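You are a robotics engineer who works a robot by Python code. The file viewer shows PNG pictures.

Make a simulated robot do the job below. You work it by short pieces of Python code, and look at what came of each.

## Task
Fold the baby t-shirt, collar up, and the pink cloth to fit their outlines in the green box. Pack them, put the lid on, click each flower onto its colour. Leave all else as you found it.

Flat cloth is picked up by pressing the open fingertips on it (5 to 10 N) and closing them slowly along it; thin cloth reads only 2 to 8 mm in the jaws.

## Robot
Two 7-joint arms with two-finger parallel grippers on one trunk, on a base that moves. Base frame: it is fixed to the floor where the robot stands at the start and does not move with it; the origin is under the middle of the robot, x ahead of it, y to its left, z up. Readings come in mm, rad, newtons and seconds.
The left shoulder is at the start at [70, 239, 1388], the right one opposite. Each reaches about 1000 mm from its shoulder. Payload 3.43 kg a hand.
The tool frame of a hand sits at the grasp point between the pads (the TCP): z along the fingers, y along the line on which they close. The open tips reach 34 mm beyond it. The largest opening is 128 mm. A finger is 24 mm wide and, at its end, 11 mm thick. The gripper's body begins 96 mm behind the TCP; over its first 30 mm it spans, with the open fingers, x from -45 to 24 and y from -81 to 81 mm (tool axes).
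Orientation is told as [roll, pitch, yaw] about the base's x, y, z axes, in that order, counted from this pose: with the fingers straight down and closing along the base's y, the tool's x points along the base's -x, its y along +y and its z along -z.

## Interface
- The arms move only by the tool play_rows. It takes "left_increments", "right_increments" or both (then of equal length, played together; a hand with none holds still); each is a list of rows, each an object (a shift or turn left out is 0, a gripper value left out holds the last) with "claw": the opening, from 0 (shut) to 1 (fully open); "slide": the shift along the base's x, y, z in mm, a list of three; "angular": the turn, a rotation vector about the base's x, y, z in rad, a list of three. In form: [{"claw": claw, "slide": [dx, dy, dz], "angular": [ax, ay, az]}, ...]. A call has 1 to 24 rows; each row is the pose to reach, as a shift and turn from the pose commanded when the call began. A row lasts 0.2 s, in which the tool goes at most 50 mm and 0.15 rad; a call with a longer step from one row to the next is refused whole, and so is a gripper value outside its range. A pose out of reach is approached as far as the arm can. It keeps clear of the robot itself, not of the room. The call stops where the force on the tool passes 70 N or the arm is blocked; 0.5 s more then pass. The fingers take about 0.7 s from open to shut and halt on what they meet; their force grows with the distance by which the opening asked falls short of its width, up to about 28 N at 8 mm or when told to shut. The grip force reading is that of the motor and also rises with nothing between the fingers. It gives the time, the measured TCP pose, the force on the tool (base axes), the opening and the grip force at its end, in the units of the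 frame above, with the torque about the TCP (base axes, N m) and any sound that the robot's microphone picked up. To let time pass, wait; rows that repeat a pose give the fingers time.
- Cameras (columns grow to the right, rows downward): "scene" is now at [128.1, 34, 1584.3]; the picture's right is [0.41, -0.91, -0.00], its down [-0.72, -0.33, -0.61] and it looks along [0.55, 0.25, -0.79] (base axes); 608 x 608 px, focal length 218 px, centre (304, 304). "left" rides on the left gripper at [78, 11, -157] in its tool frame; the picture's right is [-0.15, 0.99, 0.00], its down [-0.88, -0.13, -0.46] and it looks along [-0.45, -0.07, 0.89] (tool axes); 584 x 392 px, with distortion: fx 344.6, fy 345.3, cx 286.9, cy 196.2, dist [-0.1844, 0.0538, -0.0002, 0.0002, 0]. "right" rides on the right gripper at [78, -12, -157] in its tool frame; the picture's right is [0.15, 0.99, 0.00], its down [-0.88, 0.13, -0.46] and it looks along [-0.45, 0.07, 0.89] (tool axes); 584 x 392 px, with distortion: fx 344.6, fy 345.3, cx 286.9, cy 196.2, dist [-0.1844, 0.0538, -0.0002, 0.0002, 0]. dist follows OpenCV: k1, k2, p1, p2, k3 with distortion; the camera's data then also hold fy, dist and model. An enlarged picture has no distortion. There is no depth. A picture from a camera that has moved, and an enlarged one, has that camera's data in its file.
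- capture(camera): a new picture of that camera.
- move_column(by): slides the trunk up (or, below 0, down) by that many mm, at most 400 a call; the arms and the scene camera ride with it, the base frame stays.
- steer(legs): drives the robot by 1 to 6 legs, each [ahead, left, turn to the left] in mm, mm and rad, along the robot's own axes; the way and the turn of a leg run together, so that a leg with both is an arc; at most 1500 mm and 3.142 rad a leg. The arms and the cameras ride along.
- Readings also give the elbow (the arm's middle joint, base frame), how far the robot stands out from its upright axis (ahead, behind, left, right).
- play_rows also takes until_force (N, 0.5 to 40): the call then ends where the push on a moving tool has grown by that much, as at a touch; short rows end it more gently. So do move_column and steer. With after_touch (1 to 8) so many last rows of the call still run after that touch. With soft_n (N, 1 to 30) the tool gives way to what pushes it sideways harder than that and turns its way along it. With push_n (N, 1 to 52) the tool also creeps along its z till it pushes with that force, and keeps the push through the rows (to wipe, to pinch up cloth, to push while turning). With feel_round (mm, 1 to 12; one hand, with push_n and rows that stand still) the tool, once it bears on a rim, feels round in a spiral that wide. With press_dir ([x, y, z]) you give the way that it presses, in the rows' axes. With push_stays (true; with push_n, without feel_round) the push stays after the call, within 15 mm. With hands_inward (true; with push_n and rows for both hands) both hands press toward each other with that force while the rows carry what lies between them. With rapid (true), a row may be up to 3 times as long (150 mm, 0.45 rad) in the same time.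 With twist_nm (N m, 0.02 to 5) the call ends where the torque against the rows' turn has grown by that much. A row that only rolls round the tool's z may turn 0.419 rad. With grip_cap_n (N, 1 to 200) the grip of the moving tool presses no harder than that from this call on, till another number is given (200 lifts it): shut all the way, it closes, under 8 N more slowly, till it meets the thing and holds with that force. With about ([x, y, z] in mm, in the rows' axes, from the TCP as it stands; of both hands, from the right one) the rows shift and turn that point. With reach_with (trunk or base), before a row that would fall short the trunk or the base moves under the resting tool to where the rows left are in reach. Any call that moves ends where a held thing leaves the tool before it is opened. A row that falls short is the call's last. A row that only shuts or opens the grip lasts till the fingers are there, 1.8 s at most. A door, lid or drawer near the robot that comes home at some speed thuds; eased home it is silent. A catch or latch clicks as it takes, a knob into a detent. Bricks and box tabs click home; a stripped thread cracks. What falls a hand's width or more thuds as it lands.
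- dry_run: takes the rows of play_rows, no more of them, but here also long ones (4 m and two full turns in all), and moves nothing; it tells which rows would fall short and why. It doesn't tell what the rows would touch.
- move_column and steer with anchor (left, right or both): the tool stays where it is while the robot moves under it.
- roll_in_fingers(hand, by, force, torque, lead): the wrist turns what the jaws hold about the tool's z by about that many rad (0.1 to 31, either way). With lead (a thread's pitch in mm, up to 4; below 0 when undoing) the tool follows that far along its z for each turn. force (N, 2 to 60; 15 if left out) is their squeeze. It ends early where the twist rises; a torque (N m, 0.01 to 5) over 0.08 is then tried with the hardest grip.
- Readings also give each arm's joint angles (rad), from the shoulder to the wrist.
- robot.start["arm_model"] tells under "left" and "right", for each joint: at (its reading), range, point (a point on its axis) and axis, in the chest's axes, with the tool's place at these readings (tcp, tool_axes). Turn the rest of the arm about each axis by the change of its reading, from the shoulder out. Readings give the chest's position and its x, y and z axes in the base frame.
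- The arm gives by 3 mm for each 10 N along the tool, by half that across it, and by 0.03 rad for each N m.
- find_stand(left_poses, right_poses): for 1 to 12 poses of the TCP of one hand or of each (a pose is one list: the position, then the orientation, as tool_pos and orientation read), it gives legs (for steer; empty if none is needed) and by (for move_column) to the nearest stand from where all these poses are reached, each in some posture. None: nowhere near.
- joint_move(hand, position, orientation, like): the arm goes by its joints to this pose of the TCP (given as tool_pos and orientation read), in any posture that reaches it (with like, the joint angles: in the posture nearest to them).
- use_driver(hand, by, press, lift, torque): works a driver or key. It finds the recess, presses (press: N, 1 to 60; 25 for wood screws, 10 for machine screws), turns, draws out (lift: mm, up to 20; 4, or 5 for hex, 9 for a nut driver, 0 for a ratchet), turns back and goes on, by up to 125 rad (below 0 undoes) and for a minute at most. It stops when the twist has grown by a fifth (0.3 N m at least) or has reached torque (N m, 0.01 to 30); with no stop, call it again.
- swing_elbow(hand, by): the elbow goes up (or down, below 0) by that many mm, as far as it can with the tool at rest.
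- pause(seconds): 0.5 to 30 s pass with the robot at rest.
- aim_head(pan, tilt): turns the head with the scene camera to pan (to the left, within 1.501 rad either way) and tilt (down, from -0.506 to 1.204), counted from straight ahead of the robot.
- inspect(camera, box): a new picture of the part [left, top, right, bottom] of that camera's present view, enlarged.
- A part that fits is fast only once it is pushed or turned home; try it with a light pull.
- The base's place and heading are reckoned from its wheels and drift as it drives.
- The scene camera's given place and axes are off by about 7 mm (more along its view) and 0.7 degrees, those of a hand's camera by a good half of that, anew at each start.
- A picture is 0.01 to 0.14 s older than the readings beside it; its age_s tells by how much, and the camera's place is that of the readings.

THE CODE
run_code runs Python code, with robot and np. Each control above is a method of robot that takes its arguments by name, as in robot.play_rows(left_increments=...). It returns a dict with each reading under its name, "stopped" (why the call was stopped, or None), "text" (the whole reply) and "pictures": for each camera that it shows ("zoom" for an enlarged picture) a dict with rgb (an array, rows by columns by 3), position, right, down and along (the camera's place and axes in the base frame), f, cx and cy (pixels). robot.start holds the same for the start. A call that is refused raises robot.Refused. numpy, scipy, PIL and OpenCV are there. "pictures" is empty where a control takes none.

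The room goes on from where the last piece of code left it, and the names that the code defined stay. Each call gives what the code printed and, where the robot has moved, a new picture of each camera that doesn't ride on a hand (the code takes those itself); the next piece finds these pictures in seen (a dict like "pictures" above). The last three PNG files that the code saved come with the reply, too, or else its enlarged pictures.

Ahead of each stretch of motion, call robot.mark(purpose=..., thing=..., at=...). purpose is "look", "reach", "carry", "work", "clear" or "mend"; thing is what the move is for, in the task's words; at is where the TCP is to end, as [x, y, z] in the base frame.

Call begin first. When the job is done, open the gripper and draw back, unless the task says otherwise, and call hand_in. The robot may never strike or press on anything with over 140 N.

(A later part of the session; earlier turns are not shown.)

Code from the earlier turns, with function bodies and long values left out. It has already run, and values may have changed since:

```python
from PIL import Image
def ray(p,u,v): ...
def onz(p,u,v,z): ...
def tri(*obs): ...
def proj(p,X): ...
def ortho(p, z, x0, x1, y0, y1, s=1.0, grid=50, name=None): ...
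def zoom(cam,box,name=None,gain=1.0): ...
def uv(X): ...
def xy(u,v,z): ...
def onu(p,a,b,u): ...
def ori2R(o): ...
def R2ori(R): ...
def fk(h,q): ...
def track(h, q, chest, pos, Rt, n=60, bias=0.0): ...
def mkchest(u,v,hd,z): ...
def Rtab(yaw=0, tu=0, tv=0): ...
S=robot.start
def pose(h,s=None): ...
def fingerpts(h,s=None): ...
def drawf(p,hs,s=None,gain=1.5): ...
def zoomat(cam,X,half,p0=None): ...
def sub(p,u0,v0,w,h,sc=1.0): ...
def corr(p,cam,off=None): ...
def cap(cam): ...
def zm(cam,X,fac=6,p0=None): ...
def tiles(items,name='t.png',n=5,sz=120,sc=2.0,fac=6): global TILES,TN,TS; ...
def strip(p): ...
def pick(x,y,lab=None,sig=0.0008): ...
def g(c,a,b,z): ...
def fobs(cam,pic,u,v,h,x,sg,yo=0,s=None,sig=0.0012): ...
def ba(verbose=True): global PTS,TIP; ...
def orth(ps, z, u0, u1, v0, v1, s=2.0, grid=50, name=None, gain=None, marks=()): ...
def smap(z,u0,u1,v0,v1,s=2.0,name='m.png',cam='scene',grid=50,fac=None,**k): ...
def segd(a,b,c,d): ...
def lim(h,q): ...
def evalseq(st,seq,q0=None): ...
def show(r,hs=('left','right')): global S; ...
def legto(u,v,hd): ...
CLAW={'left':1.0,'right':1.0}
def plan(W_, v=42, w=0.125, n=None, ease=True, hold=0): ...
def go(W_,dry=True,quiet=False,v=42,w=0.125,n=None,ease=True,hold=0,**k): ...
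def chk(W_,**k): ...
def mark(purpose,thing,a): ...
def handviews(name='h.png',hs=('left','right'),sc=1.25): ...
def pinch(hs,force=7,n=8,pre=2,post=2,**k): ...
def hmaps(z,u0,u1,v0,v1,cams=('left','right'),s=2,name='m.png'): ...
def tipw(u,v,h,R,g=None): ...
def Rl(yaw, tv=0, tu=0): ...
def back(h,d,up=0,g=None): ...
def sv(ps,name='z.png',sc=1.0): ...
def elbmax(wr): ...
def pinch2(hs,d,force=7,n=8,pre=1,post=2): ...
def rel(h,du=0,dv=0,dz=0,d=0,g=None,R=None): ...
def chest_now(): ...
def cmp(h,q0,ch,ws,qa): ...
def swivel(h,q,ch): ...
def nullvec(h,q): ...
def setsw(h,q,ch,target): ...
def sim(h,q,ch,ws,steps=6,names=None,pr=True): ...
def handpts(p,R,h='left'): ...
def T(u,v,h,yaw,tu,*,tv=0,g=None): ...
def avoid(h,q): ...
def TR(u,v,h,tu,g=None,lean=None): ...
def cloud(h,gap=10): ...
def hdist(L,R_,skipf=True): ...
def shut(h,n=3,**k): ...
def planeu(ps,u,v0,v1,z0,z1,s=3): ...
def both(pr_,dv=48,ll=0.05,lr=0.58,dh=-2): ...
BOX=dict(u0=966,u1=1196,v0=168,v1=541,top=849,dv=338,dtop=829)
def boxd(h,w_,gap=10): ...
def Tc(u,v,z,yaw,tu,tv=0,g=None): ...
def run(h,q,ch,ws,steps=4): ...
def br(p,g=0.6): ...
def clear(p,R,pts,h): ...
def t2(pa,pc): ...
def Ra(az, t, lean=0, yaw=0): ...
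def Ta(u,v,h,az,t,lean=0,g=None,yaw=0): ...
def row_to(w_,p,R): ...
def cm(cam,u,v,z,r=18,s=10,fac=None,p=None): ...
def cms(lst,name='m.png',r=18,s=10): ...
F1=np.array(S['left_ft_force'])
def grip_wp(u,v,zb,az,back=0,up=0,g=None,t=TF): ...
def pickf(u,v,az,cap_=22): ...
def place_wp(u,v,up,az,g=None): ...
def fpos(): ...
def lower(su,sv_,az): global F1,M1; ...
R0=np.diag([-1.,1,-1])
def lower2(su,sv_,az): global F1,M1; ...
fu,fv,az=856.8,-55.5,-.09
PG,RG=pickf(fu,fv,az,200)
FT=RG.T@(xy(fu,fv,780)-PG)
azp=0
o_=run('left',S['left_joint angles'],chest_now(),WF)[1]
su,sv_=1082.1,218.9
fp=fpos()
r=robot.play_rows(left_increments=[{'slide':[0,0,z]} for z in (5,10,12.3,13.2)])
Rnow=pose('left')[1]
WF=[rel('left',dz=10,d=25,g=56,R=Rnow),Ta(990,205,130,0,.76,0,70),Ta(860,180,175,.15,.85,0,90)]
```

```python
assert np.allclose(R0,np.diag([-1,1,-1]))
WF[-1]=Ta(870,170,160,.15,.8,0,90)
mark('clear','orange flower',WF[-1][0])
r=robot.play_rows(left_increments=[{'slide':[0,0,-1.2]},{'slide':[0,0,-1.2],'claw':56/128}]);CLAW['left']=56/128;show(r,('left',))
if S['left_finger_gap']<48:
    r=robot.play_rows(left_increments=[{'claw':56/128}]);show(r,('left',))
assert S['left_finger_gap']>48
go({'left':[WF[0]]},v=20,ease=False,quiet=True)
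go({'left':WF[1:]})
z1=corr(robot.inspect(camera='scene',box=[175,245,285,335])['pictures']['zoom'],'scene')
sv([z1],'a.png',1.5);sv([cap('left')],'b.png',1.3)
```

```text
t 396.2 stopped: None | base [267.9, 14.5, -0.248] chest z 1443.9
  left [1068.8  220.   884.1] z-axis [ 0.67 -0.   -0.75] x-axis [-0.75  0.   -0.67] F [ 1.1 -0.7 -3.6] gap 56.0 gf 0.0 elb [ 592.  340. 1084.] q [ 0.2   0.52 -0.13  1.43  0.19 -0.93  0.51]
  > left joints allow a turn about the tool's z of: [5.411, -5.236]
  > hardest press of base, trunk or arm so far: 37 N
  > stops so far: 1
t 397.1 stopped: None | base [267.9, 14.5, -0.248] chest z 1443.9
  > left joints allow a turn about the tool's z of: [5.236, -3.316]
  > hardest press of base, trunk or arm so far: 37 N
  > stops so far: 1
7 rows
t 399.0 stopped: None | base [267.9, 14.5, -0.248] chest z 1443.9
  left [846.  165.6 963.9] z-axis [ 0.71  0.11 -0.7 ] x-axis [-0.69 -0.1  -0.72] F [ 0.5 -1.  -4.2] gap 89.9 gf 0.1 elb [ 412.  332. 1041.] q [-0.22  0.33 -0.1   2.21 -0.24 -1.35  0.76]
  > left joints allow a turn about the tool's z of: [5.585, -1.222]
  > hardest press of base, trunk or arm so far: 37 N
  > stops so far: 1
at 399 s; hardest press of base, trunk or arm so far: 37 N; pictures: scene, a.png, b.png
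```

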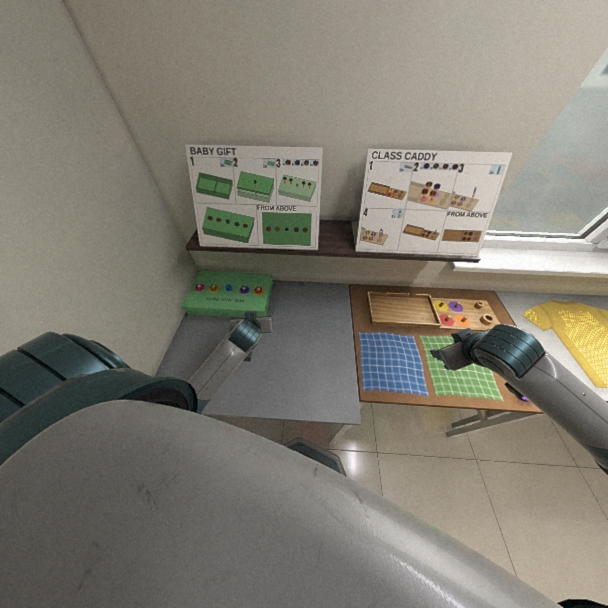

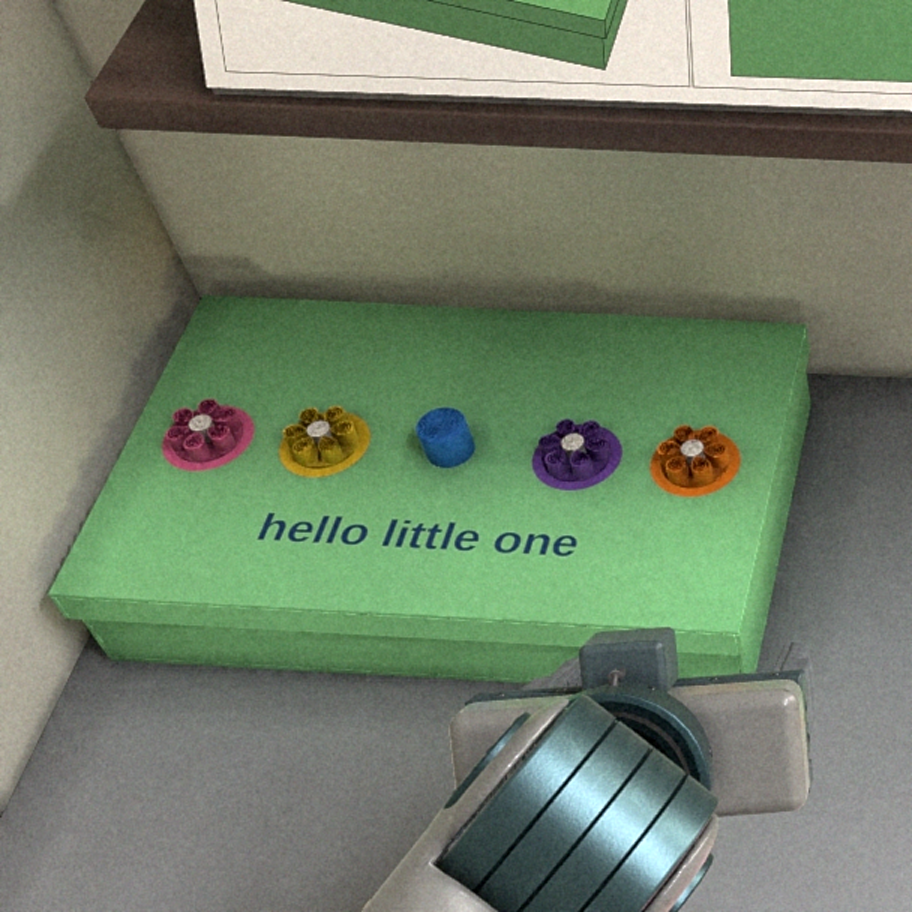

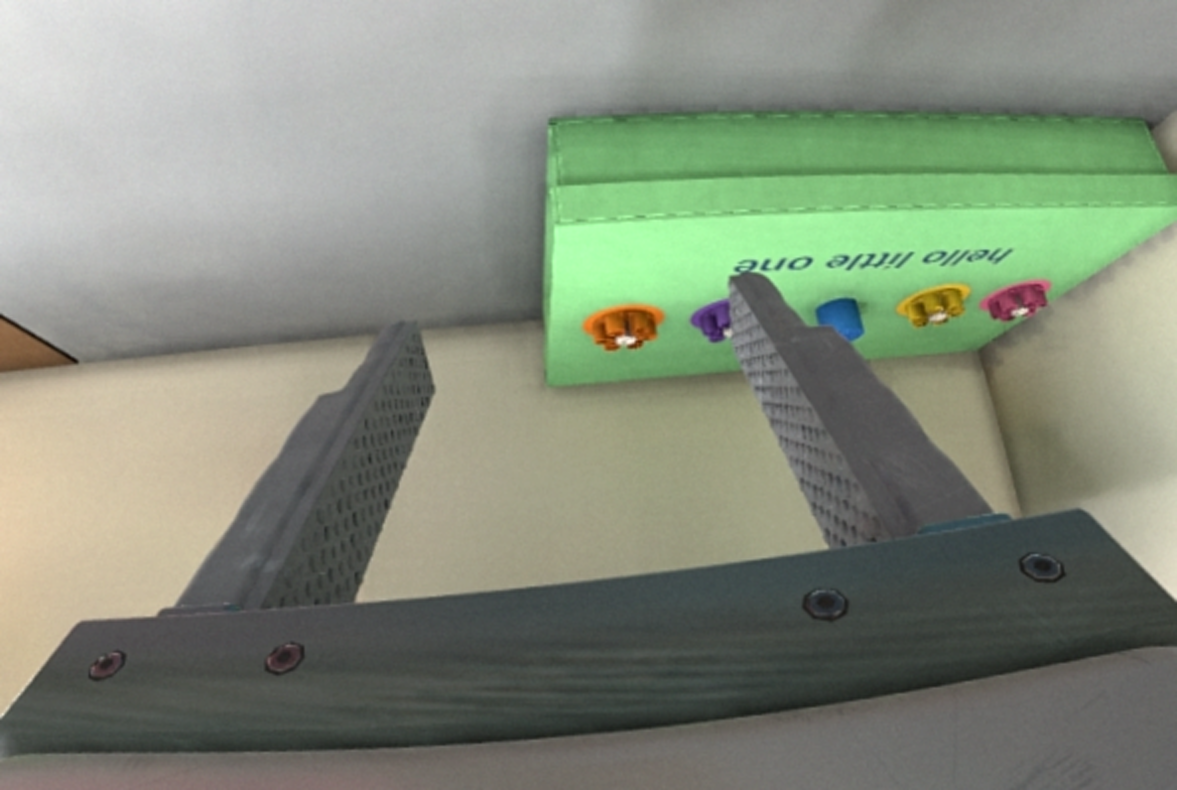

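```python
print(BOX)
pl=zm('left',xy(1040,330,830),2.0);psn=zm('scene',xy(1082,365,848),5.0)
im1=orth([pl],848,940,1220,140,590,s=2,grid=50);im2=orth([psn],848,940,1220,140,590,s=2,grid=50)
Image.fromarray(np.vstack([im1,im2])).save('m.png')
za=zm('left',xy(968,190,820),5.5);zb=zm('left',xy(968,530,820),6)
sv([za,zb],'a.png',0.7)
sv([robot.start['pictures']['scene'],cap('scene')],'b.png',1.0)
```

```text
{'u0': 964, 'u1': 1194, 'v0': 178.5, 'v1': 552.5, 'top': 843, 'dv': 349, 'dtop': 825}
at 399 s; hardest press of base, trunk or arm so far: 37 N; pictures: m.png, a.png, b.png
```

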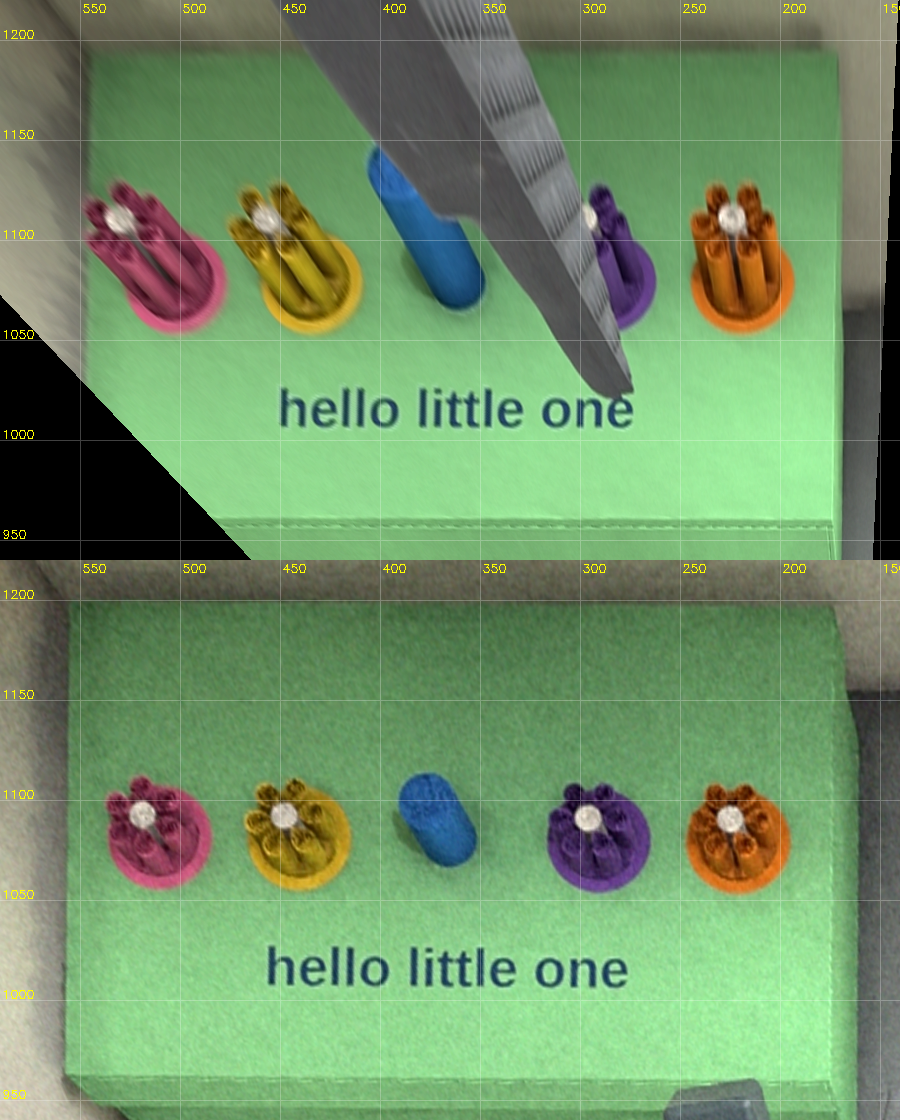

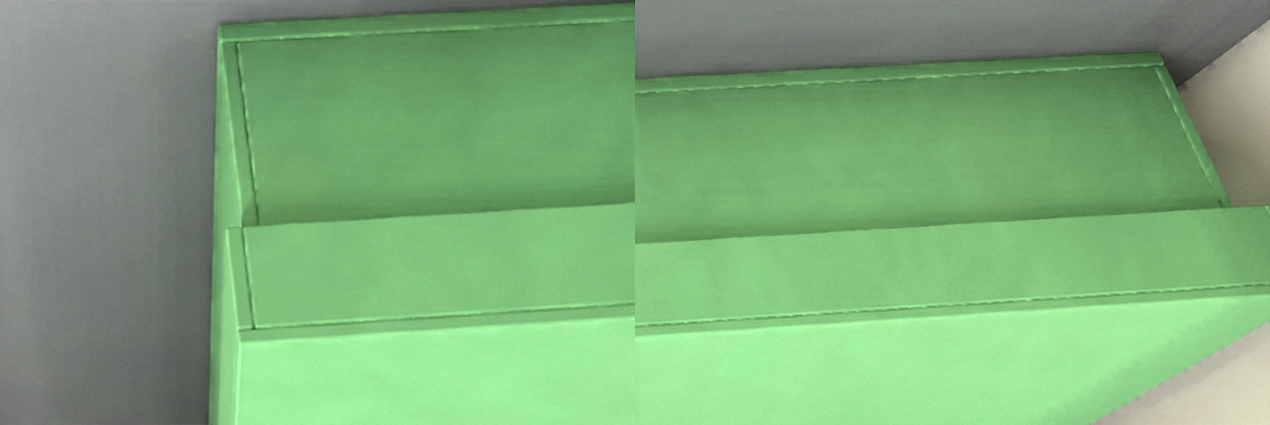

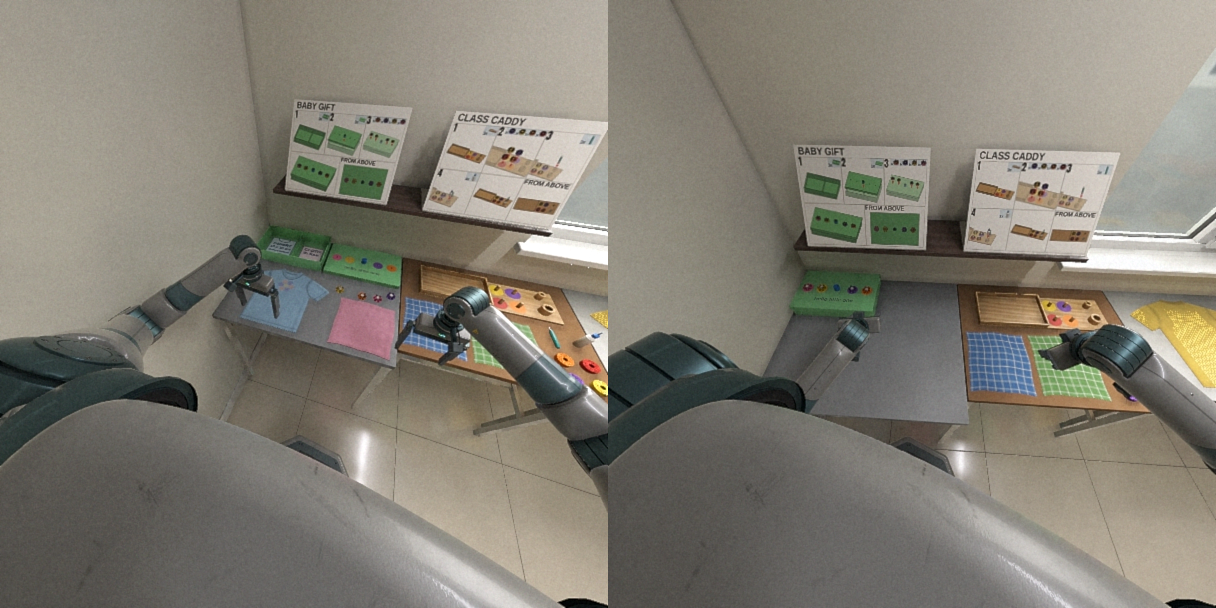

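Request:
hand_in()

```text
Handed in.
```

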